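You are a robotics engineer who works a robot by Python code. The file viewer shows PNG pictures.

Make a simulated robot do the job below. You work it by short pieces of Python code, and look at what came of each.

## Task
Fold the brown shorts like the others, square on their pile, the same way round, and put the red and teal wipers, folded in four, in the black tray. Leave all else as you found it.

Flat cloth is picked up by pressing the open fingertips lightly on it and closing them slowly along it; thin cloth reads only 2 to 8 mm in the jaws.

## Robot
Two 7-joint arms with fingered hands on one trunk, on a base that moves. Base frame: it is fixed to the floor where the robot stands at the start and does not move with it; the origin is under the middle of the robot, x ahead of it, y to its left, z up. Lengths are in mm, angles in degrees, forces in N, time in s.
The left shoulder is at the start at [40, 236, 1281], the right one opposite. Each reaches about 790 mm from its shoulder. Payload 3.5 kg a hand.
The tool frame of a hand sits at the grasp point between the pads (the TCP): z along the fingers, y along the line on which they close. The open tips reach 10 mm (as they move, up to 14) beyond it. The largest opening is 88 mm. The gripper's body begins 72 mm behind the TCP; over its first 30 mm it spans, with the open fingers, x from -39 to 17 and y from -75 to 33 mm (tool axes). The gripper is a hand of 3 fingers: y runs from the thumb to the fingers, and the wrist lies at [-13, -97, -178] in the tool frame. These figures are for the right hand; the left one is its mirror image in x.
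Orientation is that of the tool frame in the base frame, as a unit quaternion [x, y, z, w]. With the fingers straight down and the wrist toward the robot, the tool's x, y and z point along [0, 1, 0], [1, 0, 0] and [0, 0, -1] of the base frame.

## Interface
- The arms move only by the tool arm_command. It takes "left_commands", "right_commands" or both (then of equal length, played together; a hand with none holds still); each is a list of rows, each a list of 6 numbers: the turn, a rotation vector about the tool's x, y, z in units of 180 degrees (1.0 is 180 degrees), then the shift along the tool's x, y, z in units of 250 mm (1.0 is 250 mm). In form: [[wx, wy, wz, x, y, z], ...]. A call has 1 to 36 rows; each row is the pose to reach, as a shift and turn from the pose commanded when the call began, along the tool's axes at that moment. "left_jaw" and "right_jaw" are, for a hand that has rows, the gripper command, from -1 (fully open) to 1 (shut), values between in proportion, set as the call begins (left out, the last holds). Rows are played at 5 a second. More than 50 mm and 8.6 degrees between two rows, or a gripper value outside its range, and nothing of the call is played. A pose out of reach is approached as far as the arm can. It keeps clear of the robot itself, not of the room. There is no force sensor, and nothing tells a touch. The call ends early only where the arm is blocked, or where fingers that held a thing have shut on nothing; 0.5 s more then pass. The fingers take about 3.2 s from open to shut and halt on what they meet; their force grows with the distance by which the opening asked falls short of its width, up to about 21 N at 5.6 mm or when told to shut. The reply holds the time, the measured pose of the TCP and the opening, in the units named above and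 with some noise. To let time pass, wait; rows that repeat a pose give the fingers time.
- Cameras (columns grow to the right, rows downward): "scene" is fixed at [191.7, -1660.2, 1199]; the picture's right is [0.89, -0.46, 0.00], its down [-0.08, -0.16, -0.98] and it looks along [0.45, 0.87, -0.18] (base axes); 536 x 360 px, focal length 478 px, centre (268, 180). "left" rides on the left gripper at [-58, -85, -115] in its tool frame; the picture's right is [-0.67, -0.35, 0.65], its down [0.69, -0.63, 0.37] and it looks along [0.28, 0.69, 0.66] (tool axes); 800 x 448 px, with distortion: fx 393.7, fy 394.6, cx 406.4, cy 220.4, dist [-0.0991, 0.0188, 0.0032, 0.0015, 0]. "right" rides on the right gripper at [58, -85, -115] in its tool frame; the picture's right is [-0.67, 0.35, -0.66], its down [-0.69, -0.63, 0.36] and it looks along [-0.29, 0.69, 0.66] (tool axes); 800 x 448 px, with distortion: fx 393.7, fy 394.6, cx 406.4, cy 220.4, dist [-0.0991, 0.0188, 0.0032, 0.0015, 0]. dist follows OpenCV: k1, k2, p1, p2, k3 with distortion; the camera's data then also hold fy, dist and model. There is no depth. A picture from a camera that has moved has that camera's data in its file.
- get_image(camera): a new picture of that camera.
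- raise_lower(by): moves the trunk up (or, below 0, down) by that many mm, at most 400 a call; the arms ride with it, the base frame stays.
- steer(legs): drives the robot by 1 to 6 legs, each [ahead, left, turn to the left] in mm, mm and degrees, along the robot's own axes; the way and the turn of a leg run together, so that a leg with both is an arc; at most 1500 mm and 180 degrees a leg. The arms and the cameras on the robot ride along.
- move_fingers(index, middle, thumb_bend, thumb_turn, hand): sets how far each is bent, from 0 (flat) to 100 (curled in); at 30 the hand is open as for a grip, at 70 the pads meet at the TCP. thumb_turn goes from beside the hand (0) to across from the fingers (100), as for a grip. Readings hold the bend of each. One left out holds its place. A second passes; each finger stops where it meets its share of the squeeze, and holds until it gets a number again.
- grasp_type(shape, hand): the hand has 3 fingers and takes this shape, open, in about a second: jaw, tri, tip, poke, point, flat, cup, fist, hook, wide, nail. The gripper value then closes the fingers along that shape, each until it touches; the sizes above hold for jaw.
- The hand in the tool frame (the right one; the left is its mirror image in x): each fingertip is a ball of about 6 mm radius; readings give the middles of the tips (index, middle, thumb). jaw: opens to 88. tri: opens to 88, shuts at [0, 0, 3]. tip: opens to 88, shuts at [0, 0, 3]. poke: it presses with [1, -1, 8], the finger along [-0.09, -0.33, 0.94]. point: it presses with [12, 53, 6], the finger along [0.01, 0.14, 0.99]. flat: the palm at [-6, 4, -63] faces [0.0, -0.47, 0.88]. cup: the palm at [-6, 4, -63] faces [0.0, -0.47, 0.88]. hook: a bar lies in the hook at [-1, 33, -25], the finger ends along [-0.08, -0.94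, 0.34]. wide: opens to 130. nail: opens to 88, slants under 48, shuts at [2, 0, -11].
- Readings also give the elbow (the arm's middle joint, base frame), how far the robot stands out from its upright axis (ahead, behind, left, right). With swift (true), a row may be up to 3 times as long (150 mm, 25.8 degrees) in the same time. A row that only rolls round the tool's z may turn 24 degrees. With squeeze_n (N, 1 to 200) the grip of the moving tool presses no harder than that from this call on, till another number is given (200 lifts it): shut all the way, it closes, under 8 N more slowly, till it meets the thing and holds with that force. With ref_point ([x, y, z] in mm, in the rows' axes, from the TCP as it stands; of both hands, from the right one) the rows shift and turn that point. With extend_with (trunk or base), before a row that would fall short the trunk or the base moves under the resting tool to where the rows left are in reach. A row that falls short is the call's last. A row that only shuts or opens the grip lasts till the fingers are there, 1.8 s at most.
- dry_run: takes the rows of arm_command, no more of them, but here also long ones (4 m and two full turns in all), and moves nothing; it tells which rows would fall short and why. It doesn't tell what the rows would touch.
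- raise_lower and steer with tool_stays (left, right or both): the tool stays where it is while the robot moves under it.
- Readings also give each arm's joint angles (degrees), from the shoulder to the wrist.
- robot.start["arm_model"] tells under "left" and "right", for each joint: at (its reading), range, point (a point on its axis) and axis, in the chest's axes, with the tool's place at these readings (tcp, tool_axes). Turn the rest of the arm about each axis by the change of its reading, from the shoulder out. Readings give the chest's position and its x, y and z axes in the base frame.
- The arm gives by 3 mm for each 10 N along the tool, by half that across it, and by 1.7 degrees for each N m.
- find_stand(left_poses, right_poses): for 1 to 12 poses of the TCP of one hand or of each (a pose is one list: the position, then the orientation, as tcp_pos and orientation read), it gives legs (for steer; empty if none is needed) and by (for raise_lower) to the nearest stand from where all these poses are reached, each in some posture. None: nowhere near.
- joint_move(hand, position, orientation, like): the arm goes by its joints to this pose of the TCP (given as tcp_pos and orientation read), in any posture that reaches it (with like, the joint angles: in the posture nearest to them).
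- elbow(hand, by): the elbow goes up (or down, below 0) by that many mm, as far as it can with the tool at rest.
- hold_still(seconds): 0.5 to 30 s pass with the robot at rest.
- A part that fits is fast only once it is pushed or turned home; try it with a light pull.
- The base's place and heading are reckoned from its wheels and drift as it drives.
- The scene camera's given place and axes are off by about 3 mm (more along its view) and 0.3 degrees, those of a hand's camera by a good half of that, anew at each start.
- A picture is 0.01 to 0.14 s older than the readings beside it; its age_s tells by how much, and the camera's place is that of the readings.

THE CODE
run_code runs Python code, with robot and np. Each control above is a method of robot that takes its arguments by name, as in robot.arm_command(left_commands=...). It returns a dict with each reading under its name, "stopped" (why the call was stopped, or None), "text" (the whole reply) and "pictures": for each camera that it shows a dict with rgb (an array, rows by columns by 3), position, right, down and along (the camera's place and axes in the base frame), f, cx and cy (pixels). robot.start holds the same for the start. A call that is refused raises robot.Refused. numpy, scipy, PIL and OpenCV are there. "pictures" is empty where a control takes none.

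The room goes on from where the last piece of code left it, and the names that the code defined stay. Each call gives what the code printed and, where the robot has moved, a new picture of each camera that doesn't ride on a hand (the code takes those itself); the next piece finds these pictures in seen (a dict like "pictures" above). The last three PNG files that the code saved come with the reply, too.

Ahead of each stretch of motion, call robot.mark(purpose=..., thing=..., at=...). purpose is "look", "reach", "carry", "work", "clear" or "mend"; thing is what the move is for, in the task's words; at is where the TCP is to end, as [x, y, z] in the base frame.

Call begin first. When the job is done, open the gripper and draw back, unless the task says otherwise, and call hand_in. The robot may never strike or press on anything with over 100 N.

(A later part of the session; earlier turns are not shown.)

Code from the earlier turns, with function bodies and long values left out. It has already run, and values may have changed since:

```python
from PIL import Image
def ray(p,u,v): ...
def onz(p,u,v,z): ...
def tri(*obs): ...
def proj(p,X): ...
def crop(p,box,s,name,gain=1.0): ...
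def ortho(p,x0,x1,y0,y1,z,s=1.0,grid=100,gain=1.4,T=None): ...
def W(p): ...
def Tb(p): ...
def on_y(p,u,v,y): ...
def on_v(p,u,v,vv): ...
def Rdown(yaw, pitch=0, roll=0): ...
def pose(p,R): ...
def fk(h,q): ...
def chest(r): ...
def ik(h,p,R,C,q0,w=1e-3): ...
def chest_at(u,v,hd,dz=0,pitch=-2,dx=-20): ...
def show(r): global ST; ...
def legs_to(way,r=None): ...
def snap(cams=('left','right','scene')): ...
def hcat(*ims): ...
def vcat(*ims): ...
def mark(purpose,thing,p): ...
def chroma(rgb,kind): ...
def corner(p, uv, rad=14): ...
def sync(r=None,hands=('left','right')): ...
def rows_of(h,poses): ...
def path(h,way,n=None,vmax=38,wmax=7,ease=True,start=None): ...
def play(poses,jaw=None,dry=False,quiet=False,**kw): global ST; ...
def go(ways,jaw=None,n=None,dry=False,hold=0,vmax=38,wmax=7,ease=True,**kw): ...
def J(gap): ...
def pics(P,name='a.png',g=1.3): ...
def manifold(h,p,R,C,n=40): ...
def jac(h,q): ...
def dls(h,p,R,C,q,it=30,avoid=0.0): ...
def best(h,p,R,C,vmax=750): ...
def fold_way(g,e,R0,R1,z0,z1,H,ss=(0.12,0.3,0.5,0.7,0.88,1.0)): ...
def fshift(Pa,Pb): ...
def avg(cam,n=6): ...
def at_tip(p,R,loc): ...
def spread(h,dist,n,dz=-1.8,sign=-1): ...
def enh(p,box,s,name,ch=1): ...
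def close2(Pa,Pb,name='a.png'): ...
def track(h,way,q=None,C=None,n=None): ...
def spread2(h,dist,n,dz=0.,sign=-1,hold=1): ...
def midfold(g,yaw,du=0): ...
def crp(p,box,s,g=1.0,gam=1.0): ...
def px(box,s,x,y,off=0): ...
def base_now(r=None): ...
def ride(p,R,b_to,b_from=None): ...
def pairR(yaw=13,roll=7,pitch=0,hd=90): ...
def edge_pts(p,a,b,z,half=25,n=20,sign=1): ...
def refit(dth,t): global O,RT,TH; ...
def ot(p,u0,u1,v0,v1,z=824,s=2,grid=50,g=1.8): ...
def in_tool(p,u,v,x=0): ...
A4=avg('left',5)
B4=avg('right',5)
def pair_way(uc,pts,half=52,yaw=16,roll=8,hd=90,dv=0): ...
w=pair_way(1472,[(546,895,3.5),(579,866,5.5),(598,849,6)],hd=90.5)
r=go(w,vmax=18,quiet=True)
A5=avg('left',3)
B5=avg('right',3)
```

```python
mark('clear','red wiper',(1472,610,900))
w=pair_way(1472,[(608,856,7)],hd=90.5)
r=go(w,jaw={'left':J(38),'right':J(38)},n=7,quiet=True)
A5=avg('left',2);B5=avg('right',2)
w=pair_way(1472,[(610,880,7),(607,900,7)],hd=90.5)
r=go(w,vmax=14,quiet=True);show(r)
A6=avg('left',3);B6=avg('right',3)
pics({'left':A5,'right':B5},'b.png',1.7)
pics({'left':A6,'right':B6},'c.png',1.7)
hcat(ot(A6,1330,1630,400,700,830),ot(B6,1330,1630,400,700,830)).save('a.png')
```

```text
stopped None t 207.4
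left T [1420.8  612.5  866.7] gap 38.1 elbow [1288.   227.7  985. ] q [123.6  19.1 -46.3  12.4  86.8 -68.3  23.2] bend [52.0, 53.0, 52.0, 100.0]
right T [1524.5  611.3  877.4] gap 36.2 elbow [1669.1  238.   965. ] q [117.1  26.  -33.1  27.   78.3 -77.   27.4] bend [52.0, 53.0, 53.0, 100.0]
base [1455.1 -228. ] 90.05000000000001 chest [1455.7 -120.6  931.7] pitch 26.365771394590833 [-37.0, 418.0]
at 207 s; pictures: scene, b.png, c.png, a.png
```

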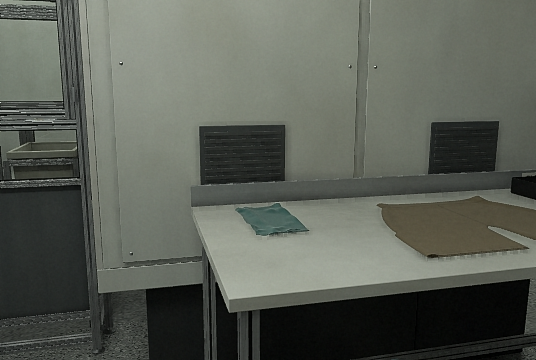

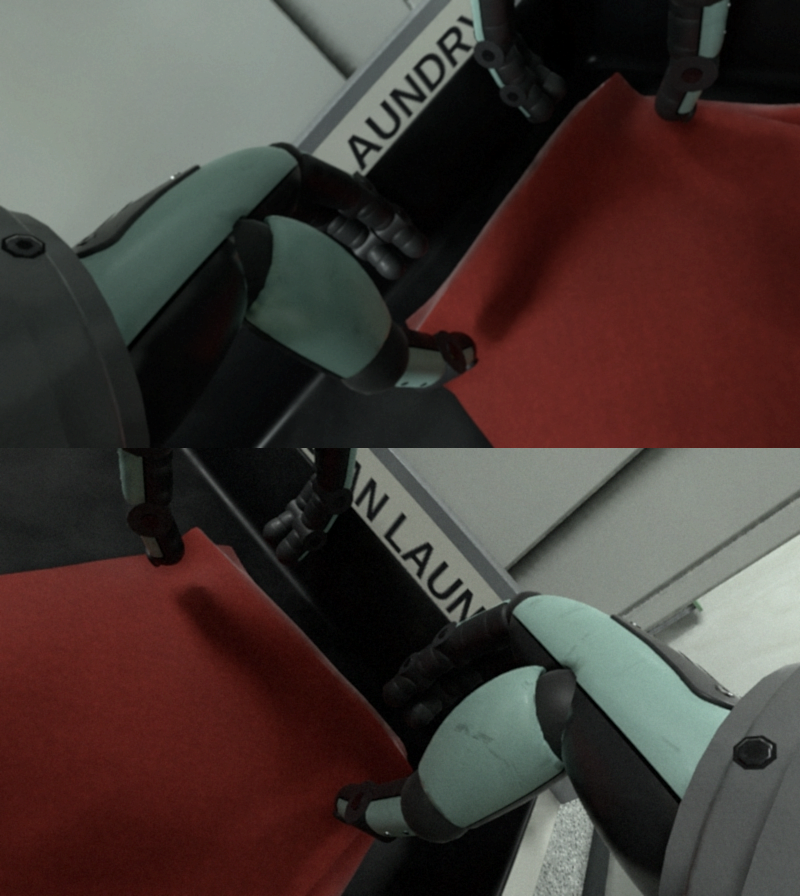

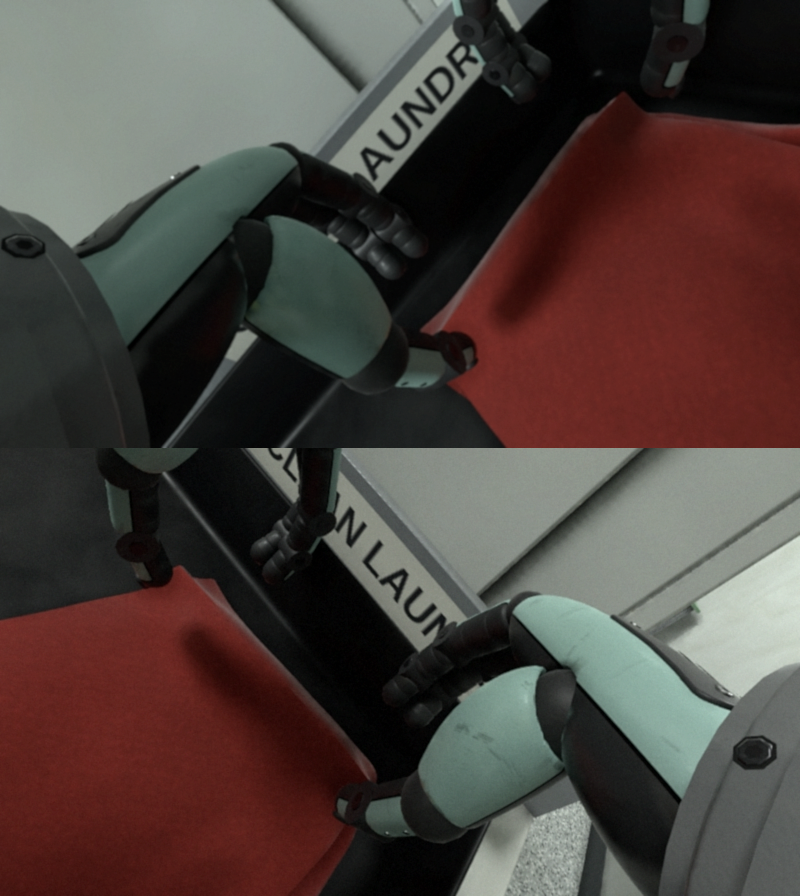

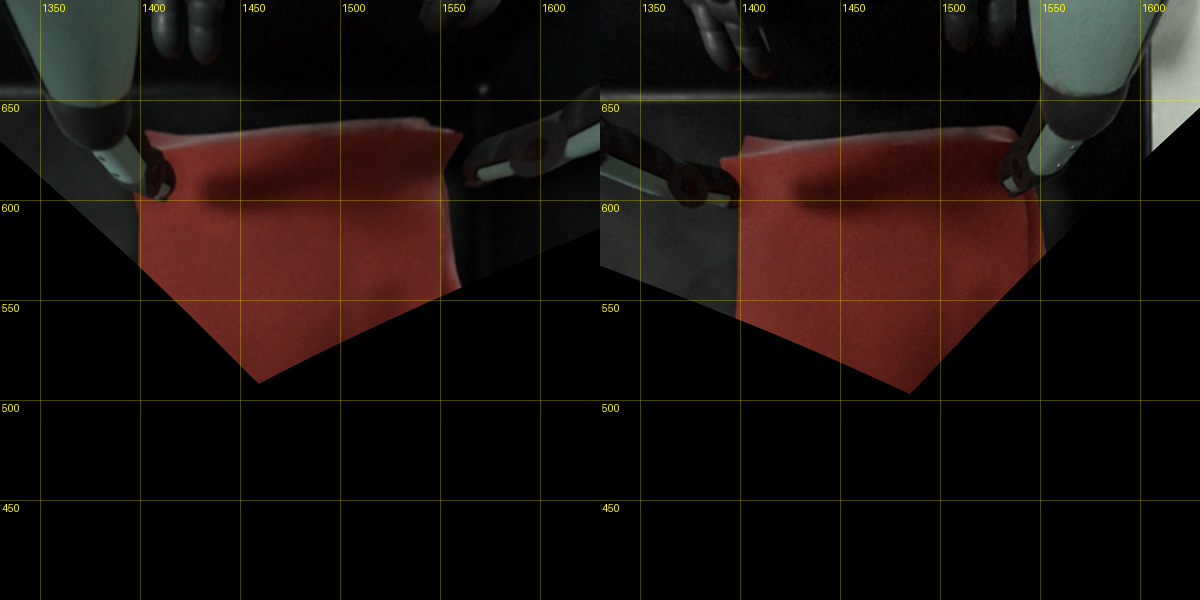

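```python
sync()
mark('clear','red wiper',(1450,440,1000))
a,b=pairR(16,8,5,90.5);a2,b2=pairR(14,7,-3,90)
r=go({'left':[((1418,590,905),a),((1375,450,1000),a2)],'right':[((1524,590,908),b),((1515,450,1000),b2)]},jaw={'left':J(56),'right':J(56)},vmax=34,quiet=True);show(r)
A6=avg('left',5);B6=avg('right',5)
pics({'left':A6,'right':B6},'c.png',1.7)
hcat(ot(A6,1330,1630,400,700,830),ot(B6,1330,1630,400,700,830)).save('a.png')
```

```text
stopped None t 210.6
left T [1374.2  445.   999.4] gap 54.5 elbow [1135.2  212.6 1020. ] q [ 123.6   49.5  -47.7   75.   115.7 -115.3   78.3] bend [44.0, 45.0, 47.0, 99.0]
right T [1514.7  449.   999.2] gap 57.8 elbow [1737.6  230.   994. ] q [ 119.5   40.3  -34.8   72.   109.9 -127.4   83.4] bend [44.0, 45.0, 43.0, 100.0]
base [1455.1 -228. ] 90.05000000000001 chest [1455.3 -120.6  930.5] pitch 26.455333057746916 [-37.0, 418.0]
at 211 s; pictures: scene, c.png, a.png
```

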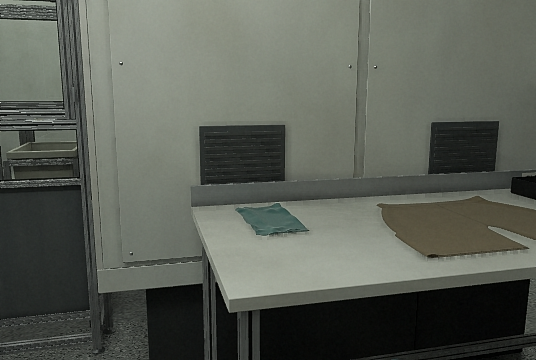

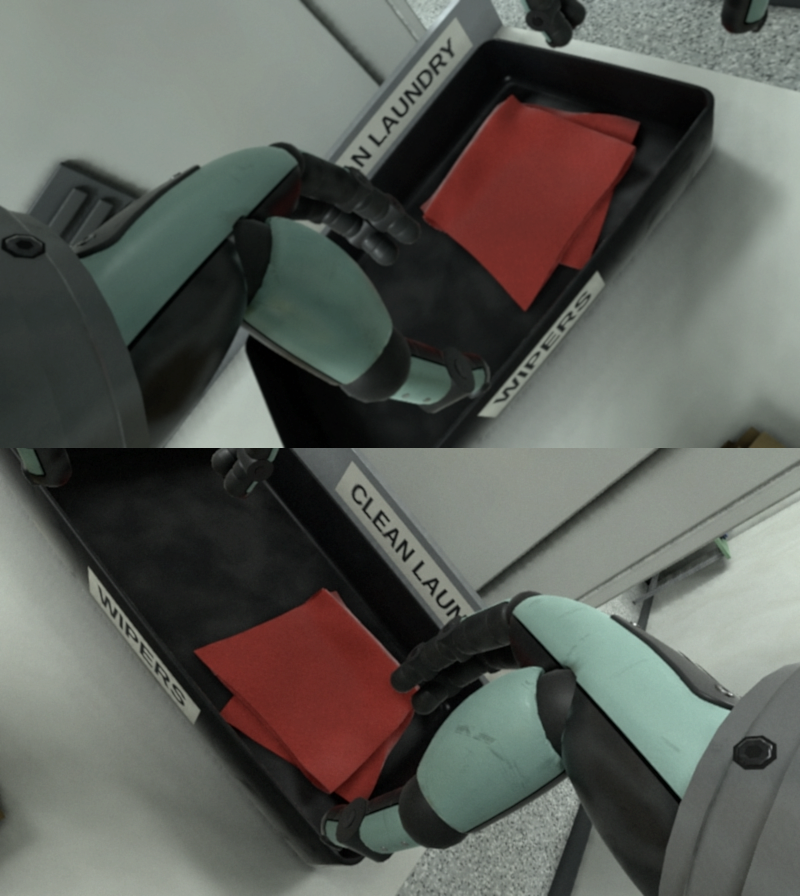

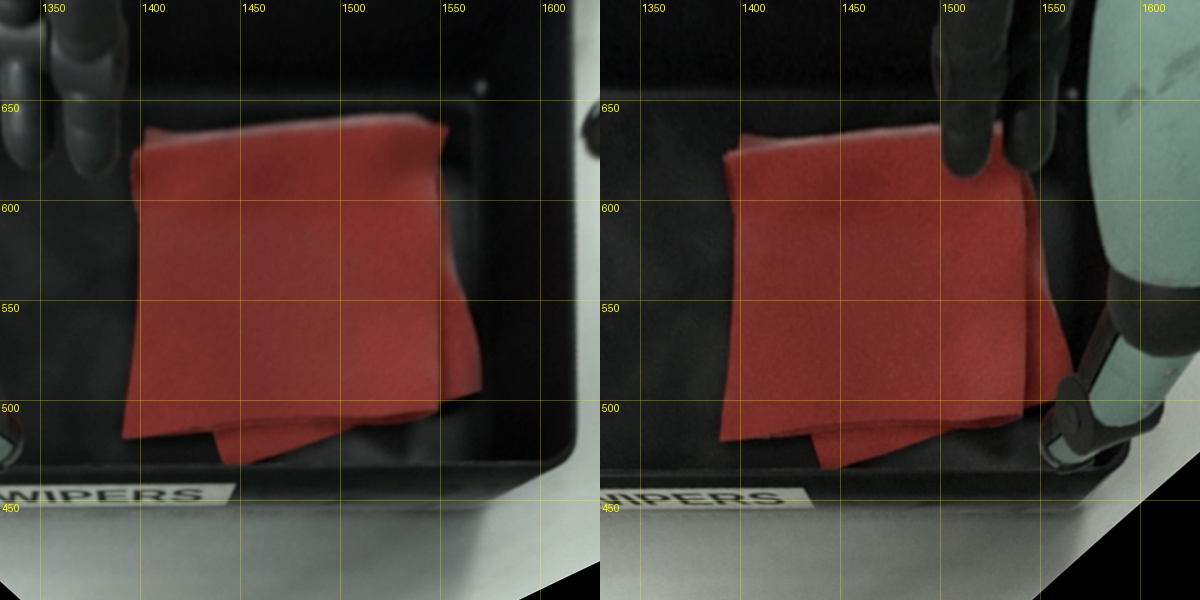

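```python
mark('clear','red wiper',(1400,170,1040))
r=robot.raise_lower(by=125);sync(r);show(r)
a2,b2=pairR(14,7,-8,90)
w={'left':[((1325,170,1040),a2)],'right':[((1475,170,1040),b2)]}
if go(w,dry=True):
    r=go(w,vmax=36,quiet=True);show(r)
A7=avg('left',6);B7=avg('right',6)
pics({'left':A7,'right':B7},'c.png',1.7)
hcat(ot(A7,1170,1620,20,420,845,1.6),ot(B7,1170,1620,20,420,845,1.6)).save('a.png')
```

```text
stopped None t 212.7
left T [1374.   448.2 1122.5] gap 54.5 elbow [1172.2  159.2 1167. ] q [ 110.    38.4  -48.3   56.   106.3 -104.3   61.4] bend [44.0, 45.0, 47.0, 99.0]
right T [1514.2  451.1 1121.6] gap 57.8 elbow [1712.4  166.5 1157. ] q [ 109.    32.6  -40.9   52.9  100.  -108.4   62.4] bend [44.0, 45.0, 43.0, 100.0]
base [1455.1 -228. ] 90.05000000000001 chest [1455.5 -184.8 1079.4] pitch 13.355953066692816 [-162.0, 293.0]
['every row is in reach']
stopped None t 215.8
left T [1323.9  167.4 1041. ] gap 54.5 elbow [ 997.    59.8 1162. ] q [  97.7   76.5  -47.4  135.9  125.3 -103.6  106.2] bend [44.0, 45.0, 47.0, 99.0]
right T [1475.3  167.7 1042.8] gap 57.8 elbow [1803.1  142.2 1166. ] q [ 107.1   51.4  -54.1  127.2  122.9 -115.   127.1] bend [44.0, 45.0, 43.0, 100.0]
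base [1455.1 -228. ] 90.05000000000001 chest [1455.1 -187.4 1079.8] pitch 13.197006277789086 [-162.0, 293.0]
at 216 s; pictures: scene, c.png, a.png
```

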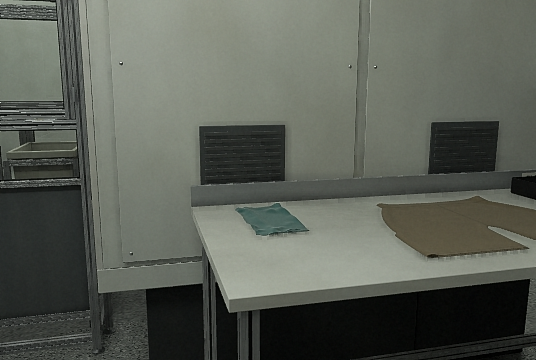

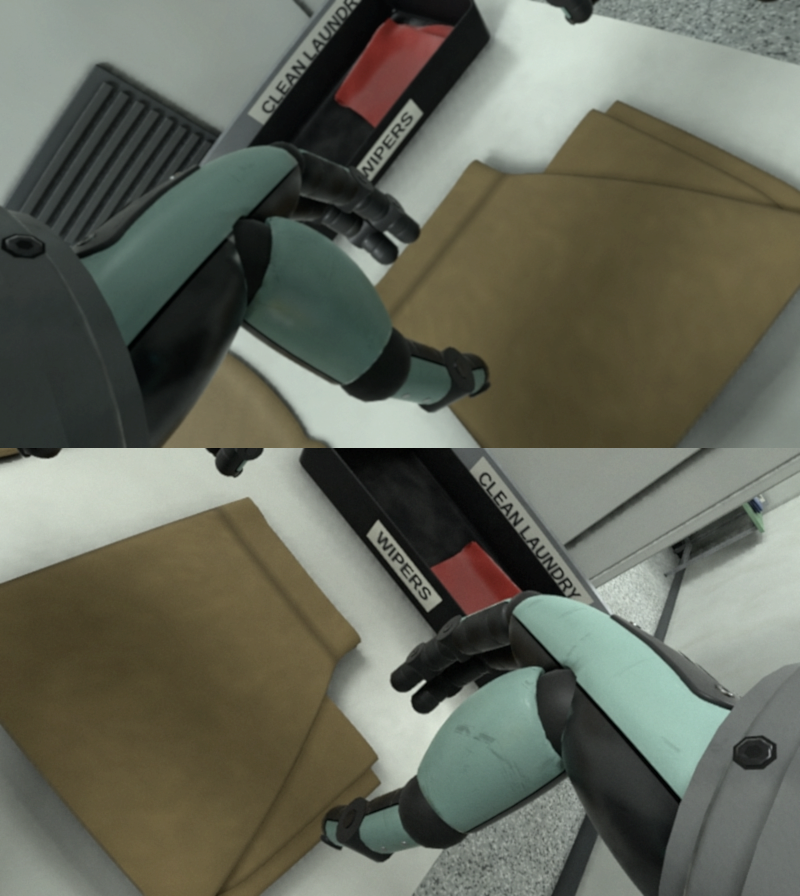

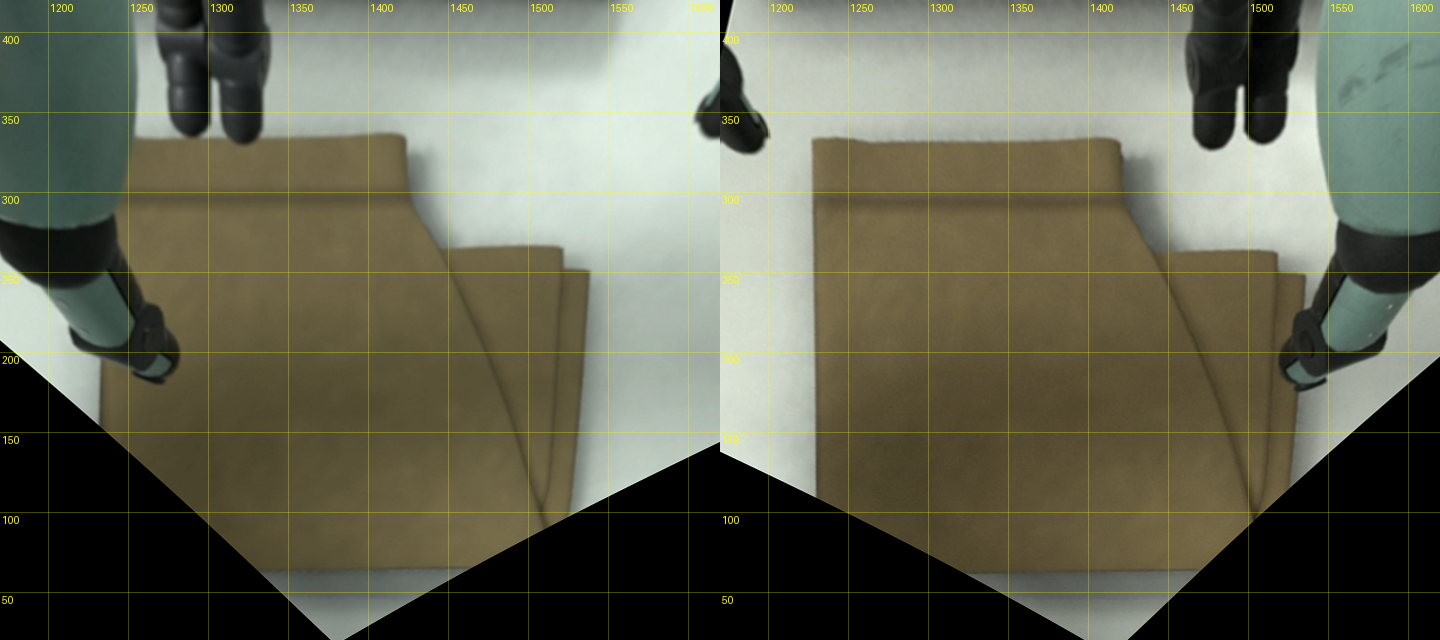

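```python
def st(p,box,s,lo=None,hi=None):
    a=p['rgb'][box[1]:box[3],box[0]:box[2]].astype(np.float32)
    if lo is None: lo,hi=np.percentile(a,0.5),np.percentile(a,70)*1.25
    a=np.clip((a-lo)/(hi-lo),0,1)*255
    im=Image.fromarray(a.astype(np.uint8));return im.resize((im.width*s,im.height*s),Image.BICUBIC)
vcat(st(A7,(440,80,800,260),4,20,130),st(A4,(480,280,800,448),4,10,110)).save('a.png')
hcat(st(B7,(170,170,400,448),3,20,130),st(B4,(0,90,230,448),3,10,120)).save('b.png')
st(A7,(600,200,800,448),4,20,130).save('c.png')
```

```text
at 216 s; pictures: a.png, b.png, c.png
```

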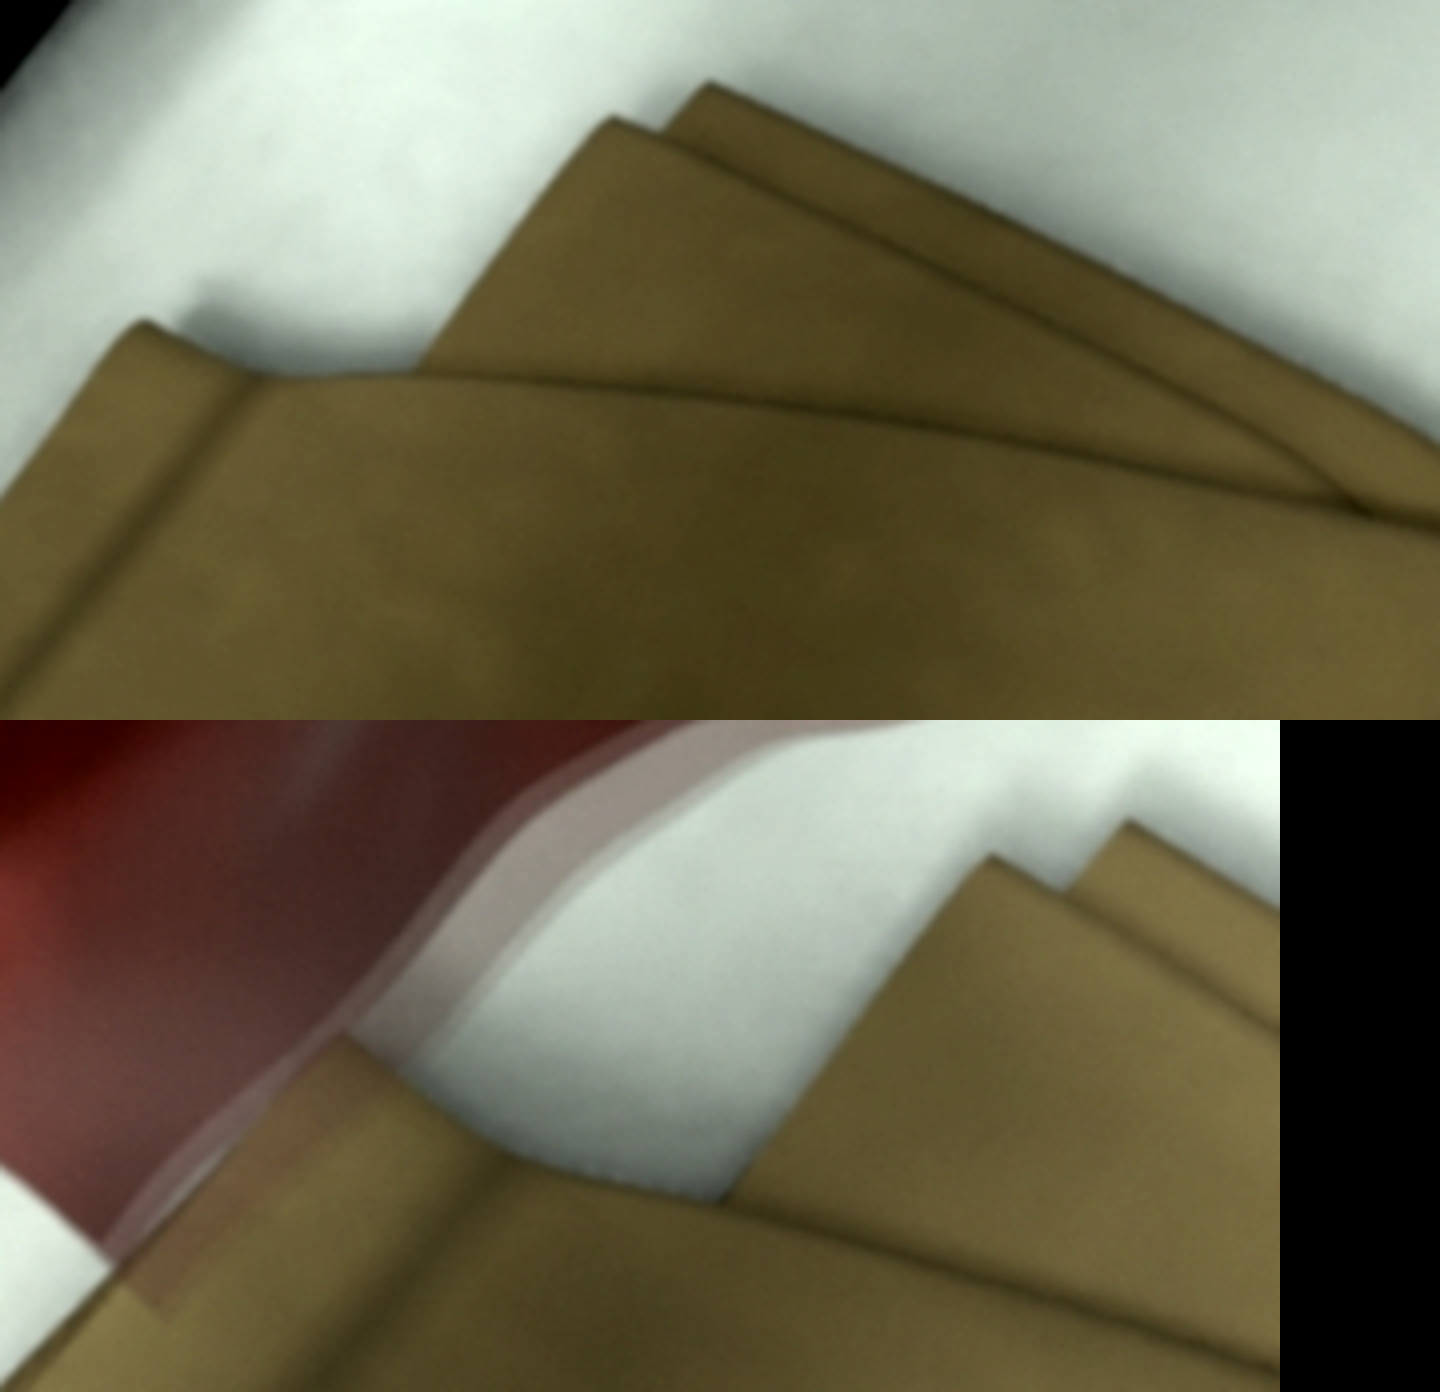

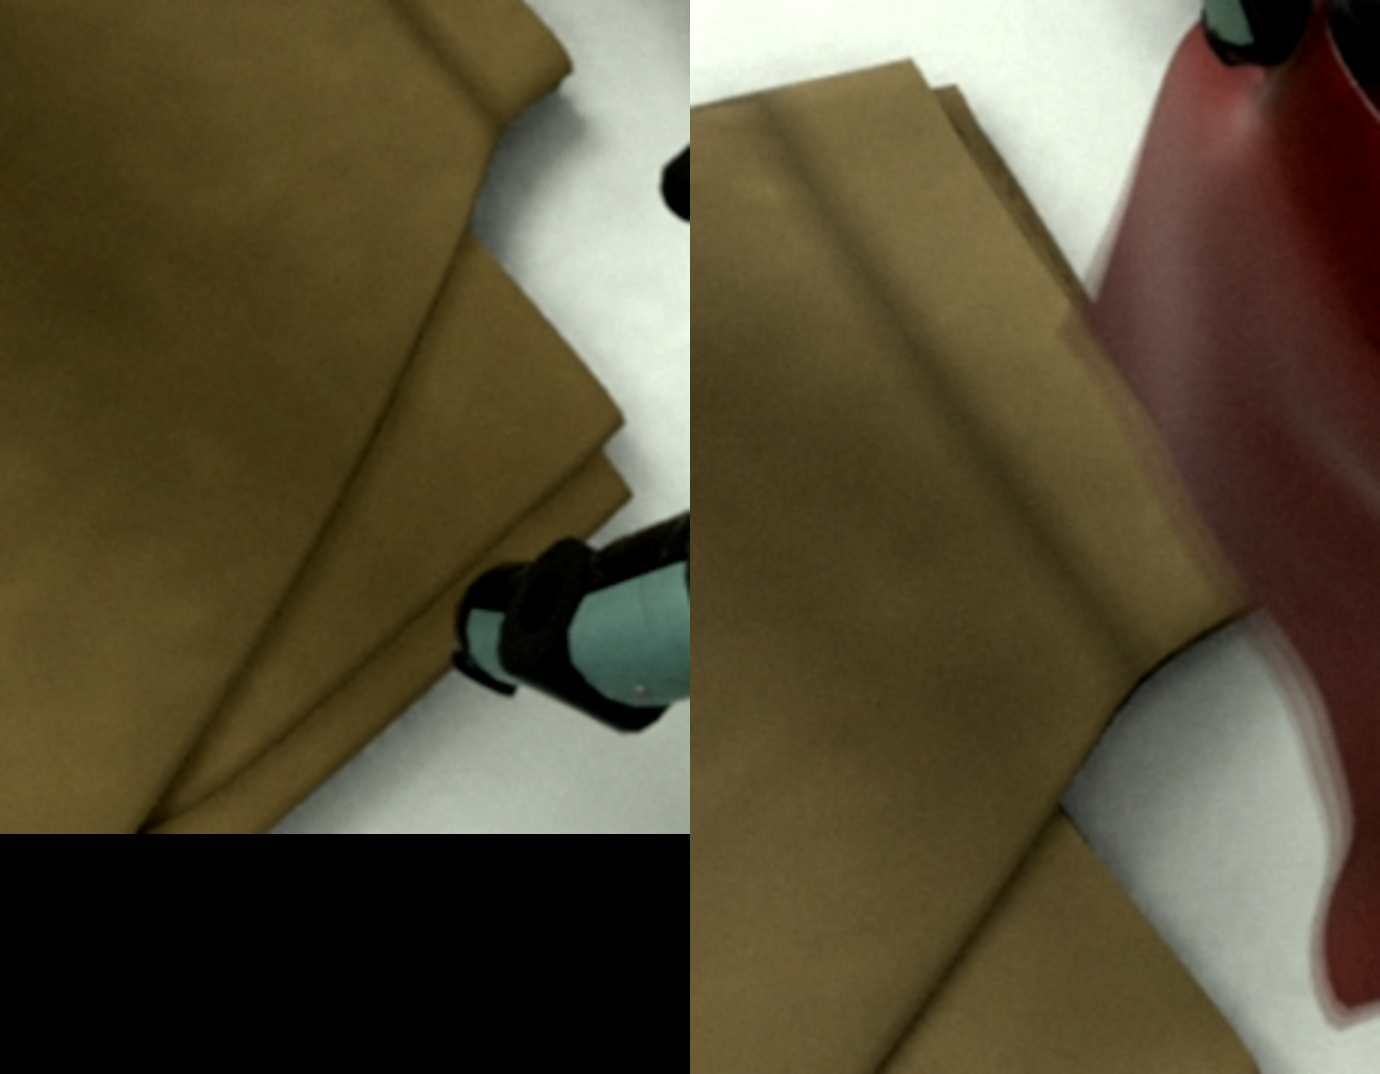

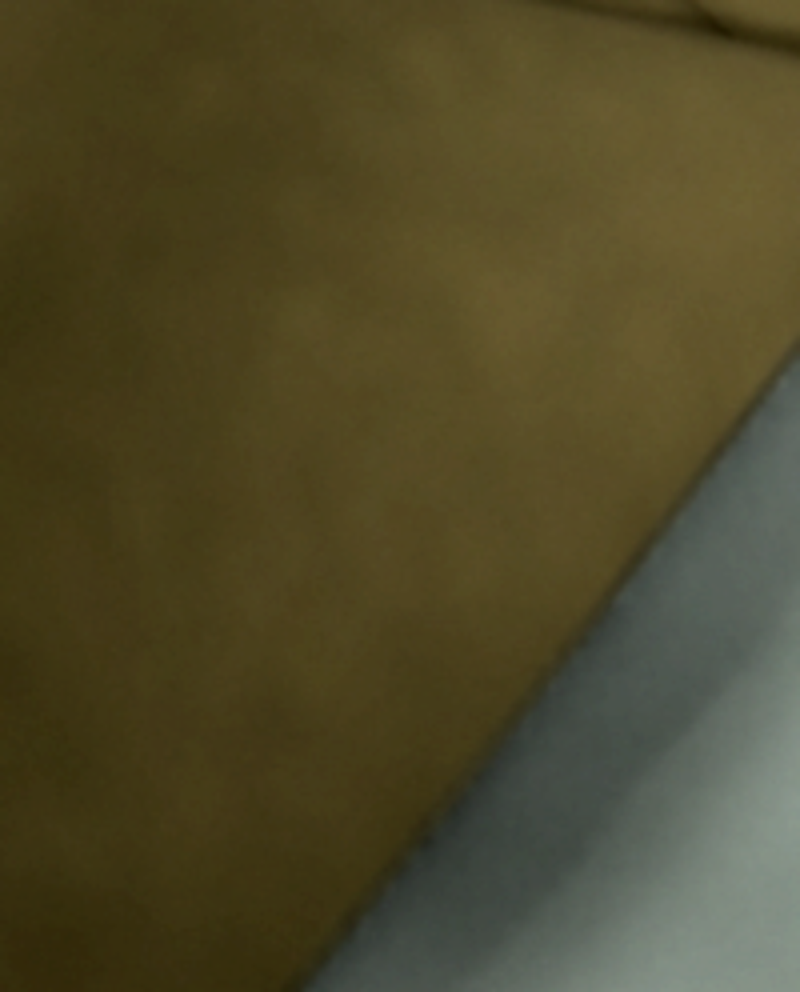

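```python
def T3(*o):
    X,e=tri(*o);print(Tb(X),np.round(e,1));return Tb(X)
T3((A7,475.7,160),(B7,360.7,193),(A4,480+343/4,280+(1030-720)/4),(B4,(1258-690)/3,90+603/3))
T3((A7,593.2,109.2),(B7,378,310.3),(A4,480+992/4,280+(853-720)/4))
T3((A7,617.5,100.2),(B7,380.7,334.7),(A4,480+1129/4,280+(820-720)/4))
T3((A7,781,207.5),(B7,221.7,442.7))
T3((B7,247,50),(B4,(912-690)/3,90+59/3))
for z in (825,835,845,855): print(z,Tb(onz(B4,(957-690)/3,90+86/3,z)))
print(Tb(A7['position']),Tb(B7['position']),Tb(B4['position']))
st(B7,(190,30,330,140),8,20,160).save('a.png')
```

```text
[1422.4  329.2  848.6] [1.5 2.2 2.3 3.2]
[1520.6  263.9  844.4] [0.7 2.4 1.8]
[1538.7  251.   842.5] [0.8 2.3 1.6]
[1502.3   99.6  856.4] [0.2 0.2]
[1225.4  334.6  840.5] [0.2 0.2]
825 [1226.3  346.9  825. ]
835 [1234.   343.3  835. ]
845 [1241.7  339.7  845. ]
855 [1249.4  336.1  855. ]
[1349.4   90.9 1173.4] [1448.9   91.3 1174.2] [1498.5  219.7 1178.9]
at 216 s; pictures: a.png
```

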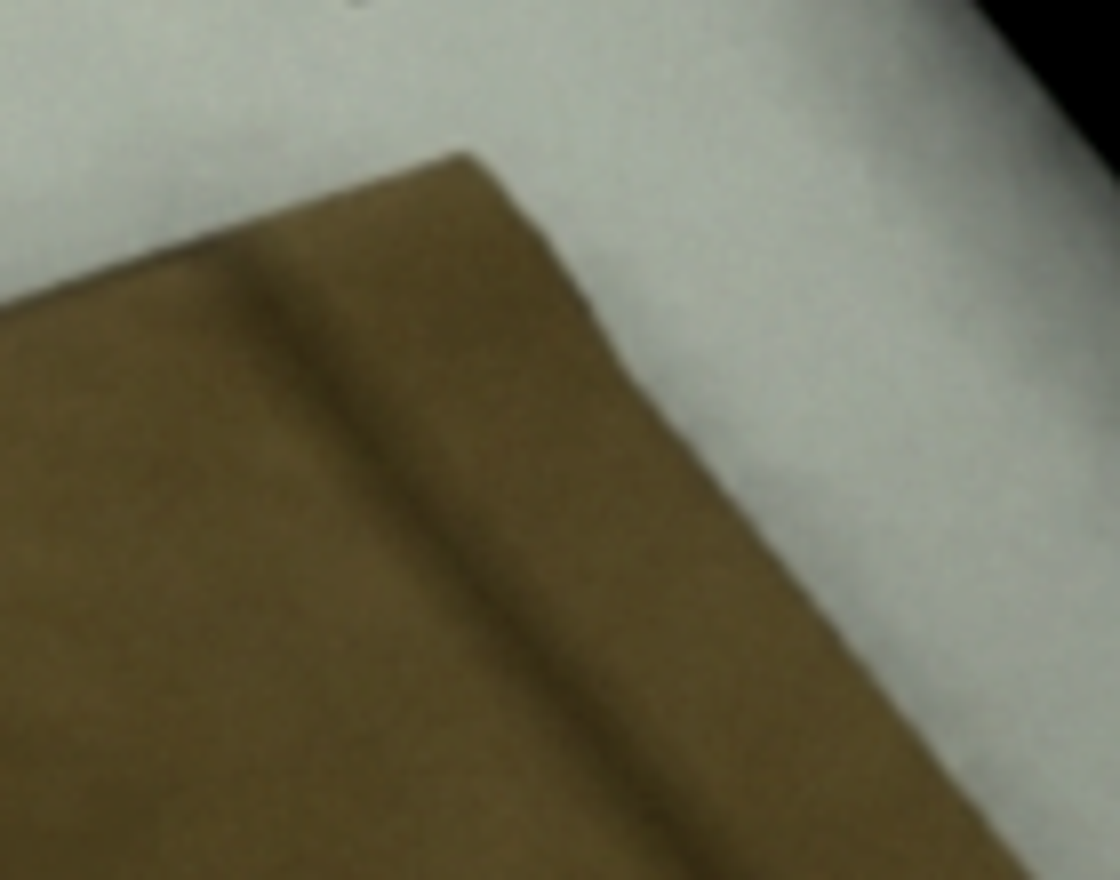

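```python
mark('look','pile of folded shorts',(1650,-20,890))
r=robot.steer(legs=legs_to([(1440,-420,90)]));sync(r)
w={'left':[((1190,-20,900),Rdown(80,5,0))],'right':[((1660,10,890),Rdown(108,5,0))]}
if go(w,dry=True):
    r=go(w,vmax=36,quiet=True);show(r)
A8=avg('left',8);B8=avg('right',8)
pics({'left':A8,'right':B8},'c.png',1.5)
```

```text
['left hand would fall short: row 5, 6, 7, 8, 9, 10 (row 5: joint 4 at its end (1 is at the shoulder); short by 18.0 mm and 1.0 degrees; another posture of the arm reaches the last pose; with extend_with the robot looks for a place from which the rows are in reach)']
at 218 s; pictures: scene, c.png
```

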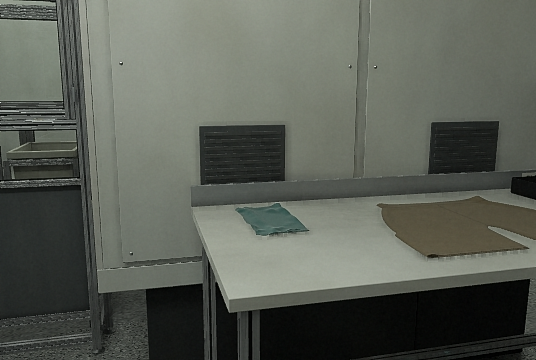

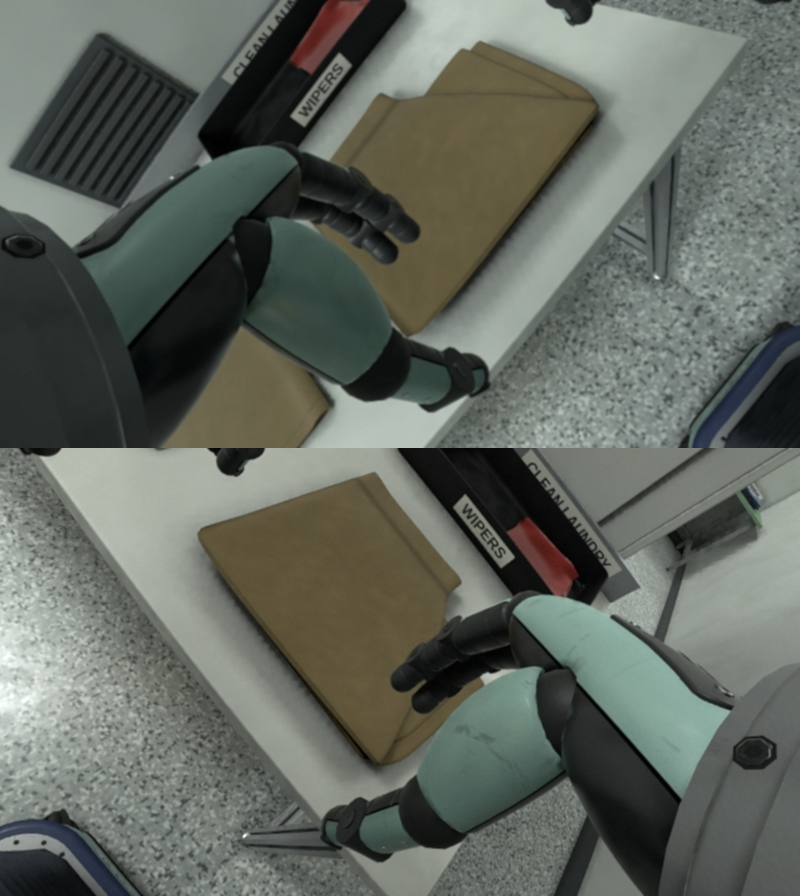

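```python
A8h,B8h=A8,B8
w={'right':[((1660,10,880),Rdown(108,8,0))]}
if go(w,dry=True):
    r=go(w,vmax=36,quiet=True);show(r)
B8=avg('right',10)
crp(B8,(0,0,800,448),2,1.6).save('c.png')
vcat(st(A8h,(400,20,640,340),3,15,150)).save('a.png')
```

```text
['right hand would fall short: row 8 (row 8: joint 4, 6 at its end (1 is at the shoulder); short by 27.0 mm and 2.0 degrees; another posture of the arm reaches the last pose; with extend_with the robot looks for a place from which the rows are in reach)']
at 218 s; pictures: scene, c.png, a.png
```

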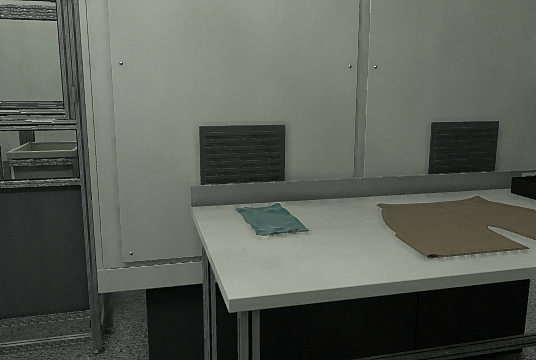

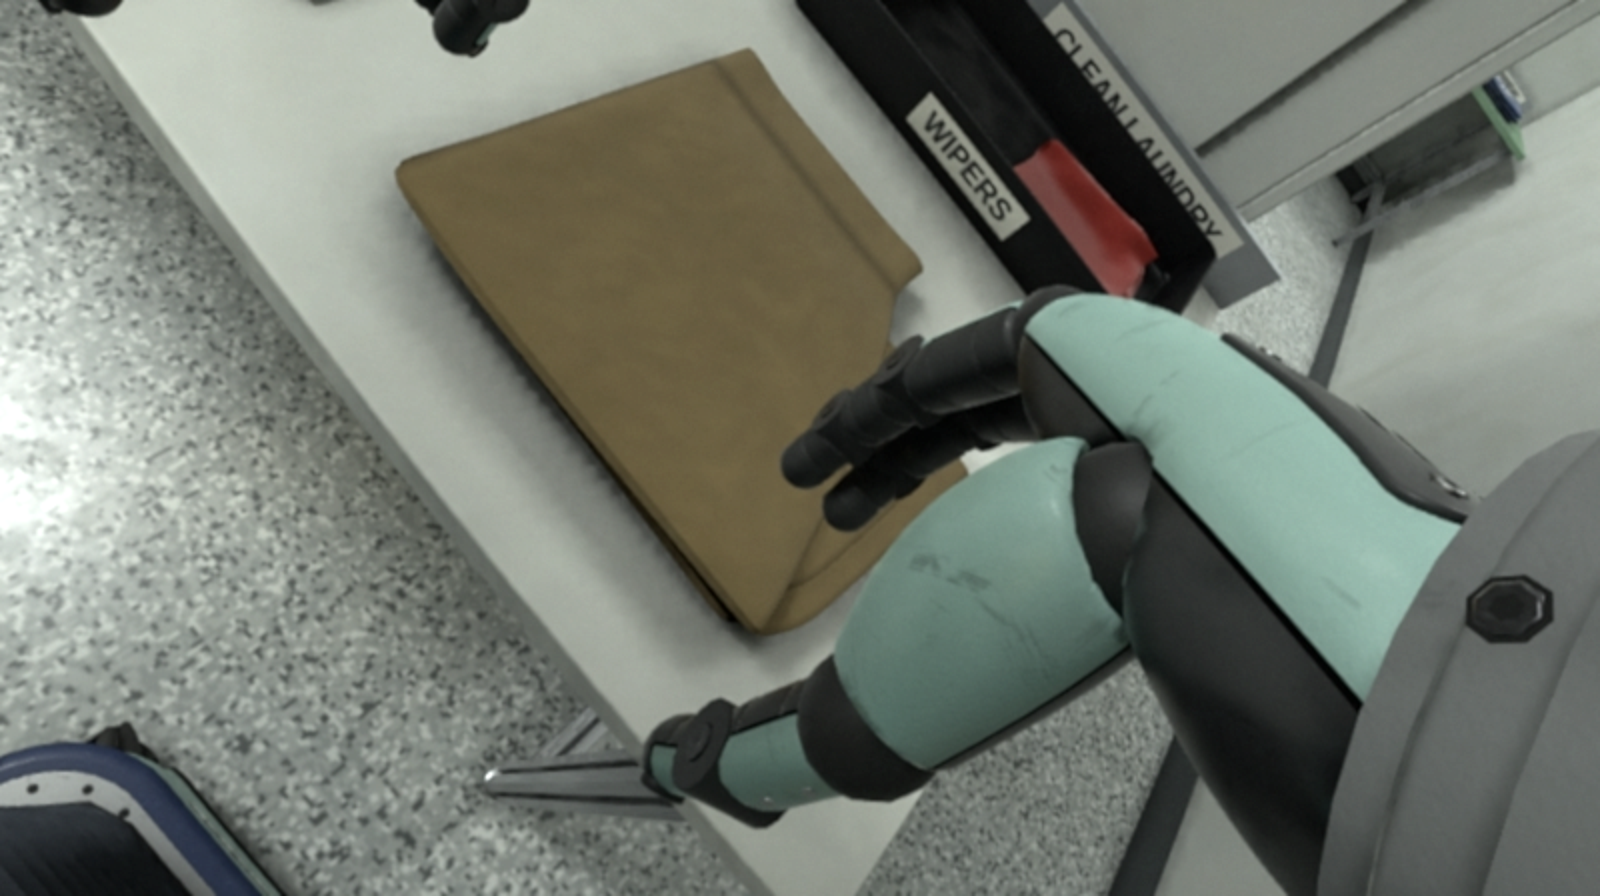

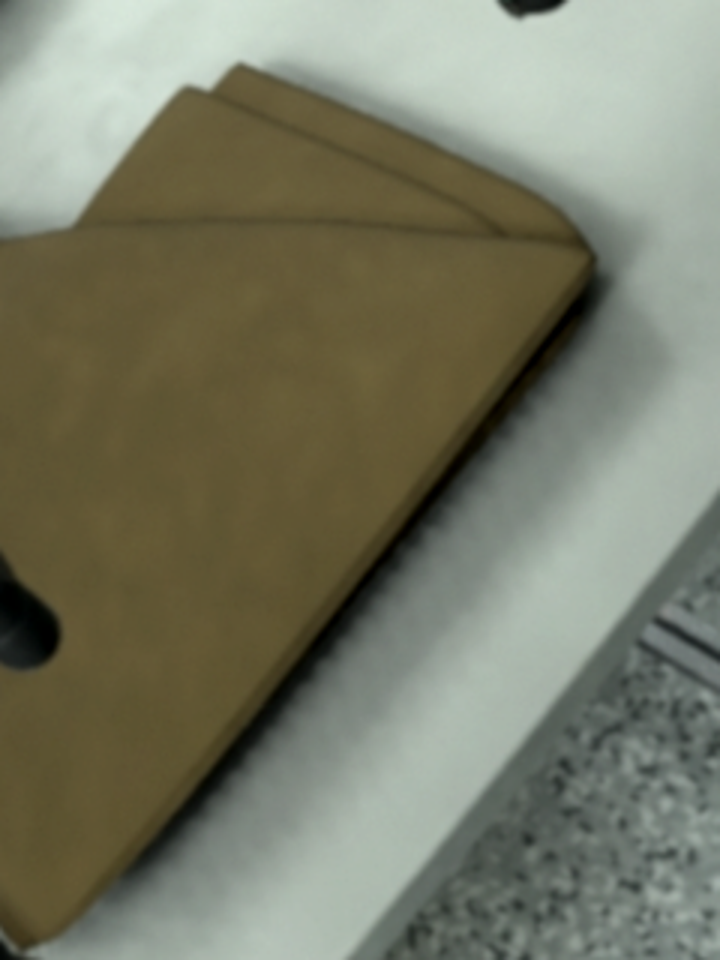

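```python
print('waist R');T3((A7,475.7,160),(A8h,381,93));T3((B7,360.7,193),(B8,461,134))
print('back L');T3((B7,248,49),(B8,375,24))
print('hem1');T3((A7,593.2,109.2),(A8h,462.3,49))
print('hem2');T3((A7,617.5,100.2),(A8h,480,41.3))
print('FR');T3((A8h,599,106),(B8,381,316))
print('FL');T3((A8h,409,335),(B8,199,85))
hcat(ot(A8h,1170,1680,-30,420,850,1.4),ot(B8,1170,1680,-30,420,850,1.4)).save('a.png')
print('table corner',Tb(onz(A8h,746,40,822)),'front edge',Tb(onz(B8,100,105,822)),Tb(onz(B8,300,348,822)))
print('leg foot',Tb(onz(A8h,658,277,0)),Tb(onz(B8,245,389,0)))
S=avg('scene',12)
vcat(crp(S,(360,180,536,275),8,1.6),ot(S,400,1250,30,700,824,1.5,50,1.6)).save('b.png')
```

```text
waist R
[1423.   333.7  844.7] [0.2 0.2]
[1419.7  331.8  844.3] [0.3 0.3]
back L
[1231.   330.   848.6] [0.6 0.6]
hem1
[1523.6  266.5  839.9] [0.1 0.1]
hem2
[1543.3  254.4  835.9] [0. 0.]
FR
[1508.1   63.2  853. ] [0.5 0.5]
FL
[1233.9   71.3  845.9] [1.5 1.5]
table corner [1639.     1.8  822. ] front edge [1204.8   -6.8  822. ] [1482.4   -1.4  822. ]
leg foot [1581.5   53.2    0. ] [1572.8   52.6    0. ]
at 218 s; pictures: a.png, b.png
```

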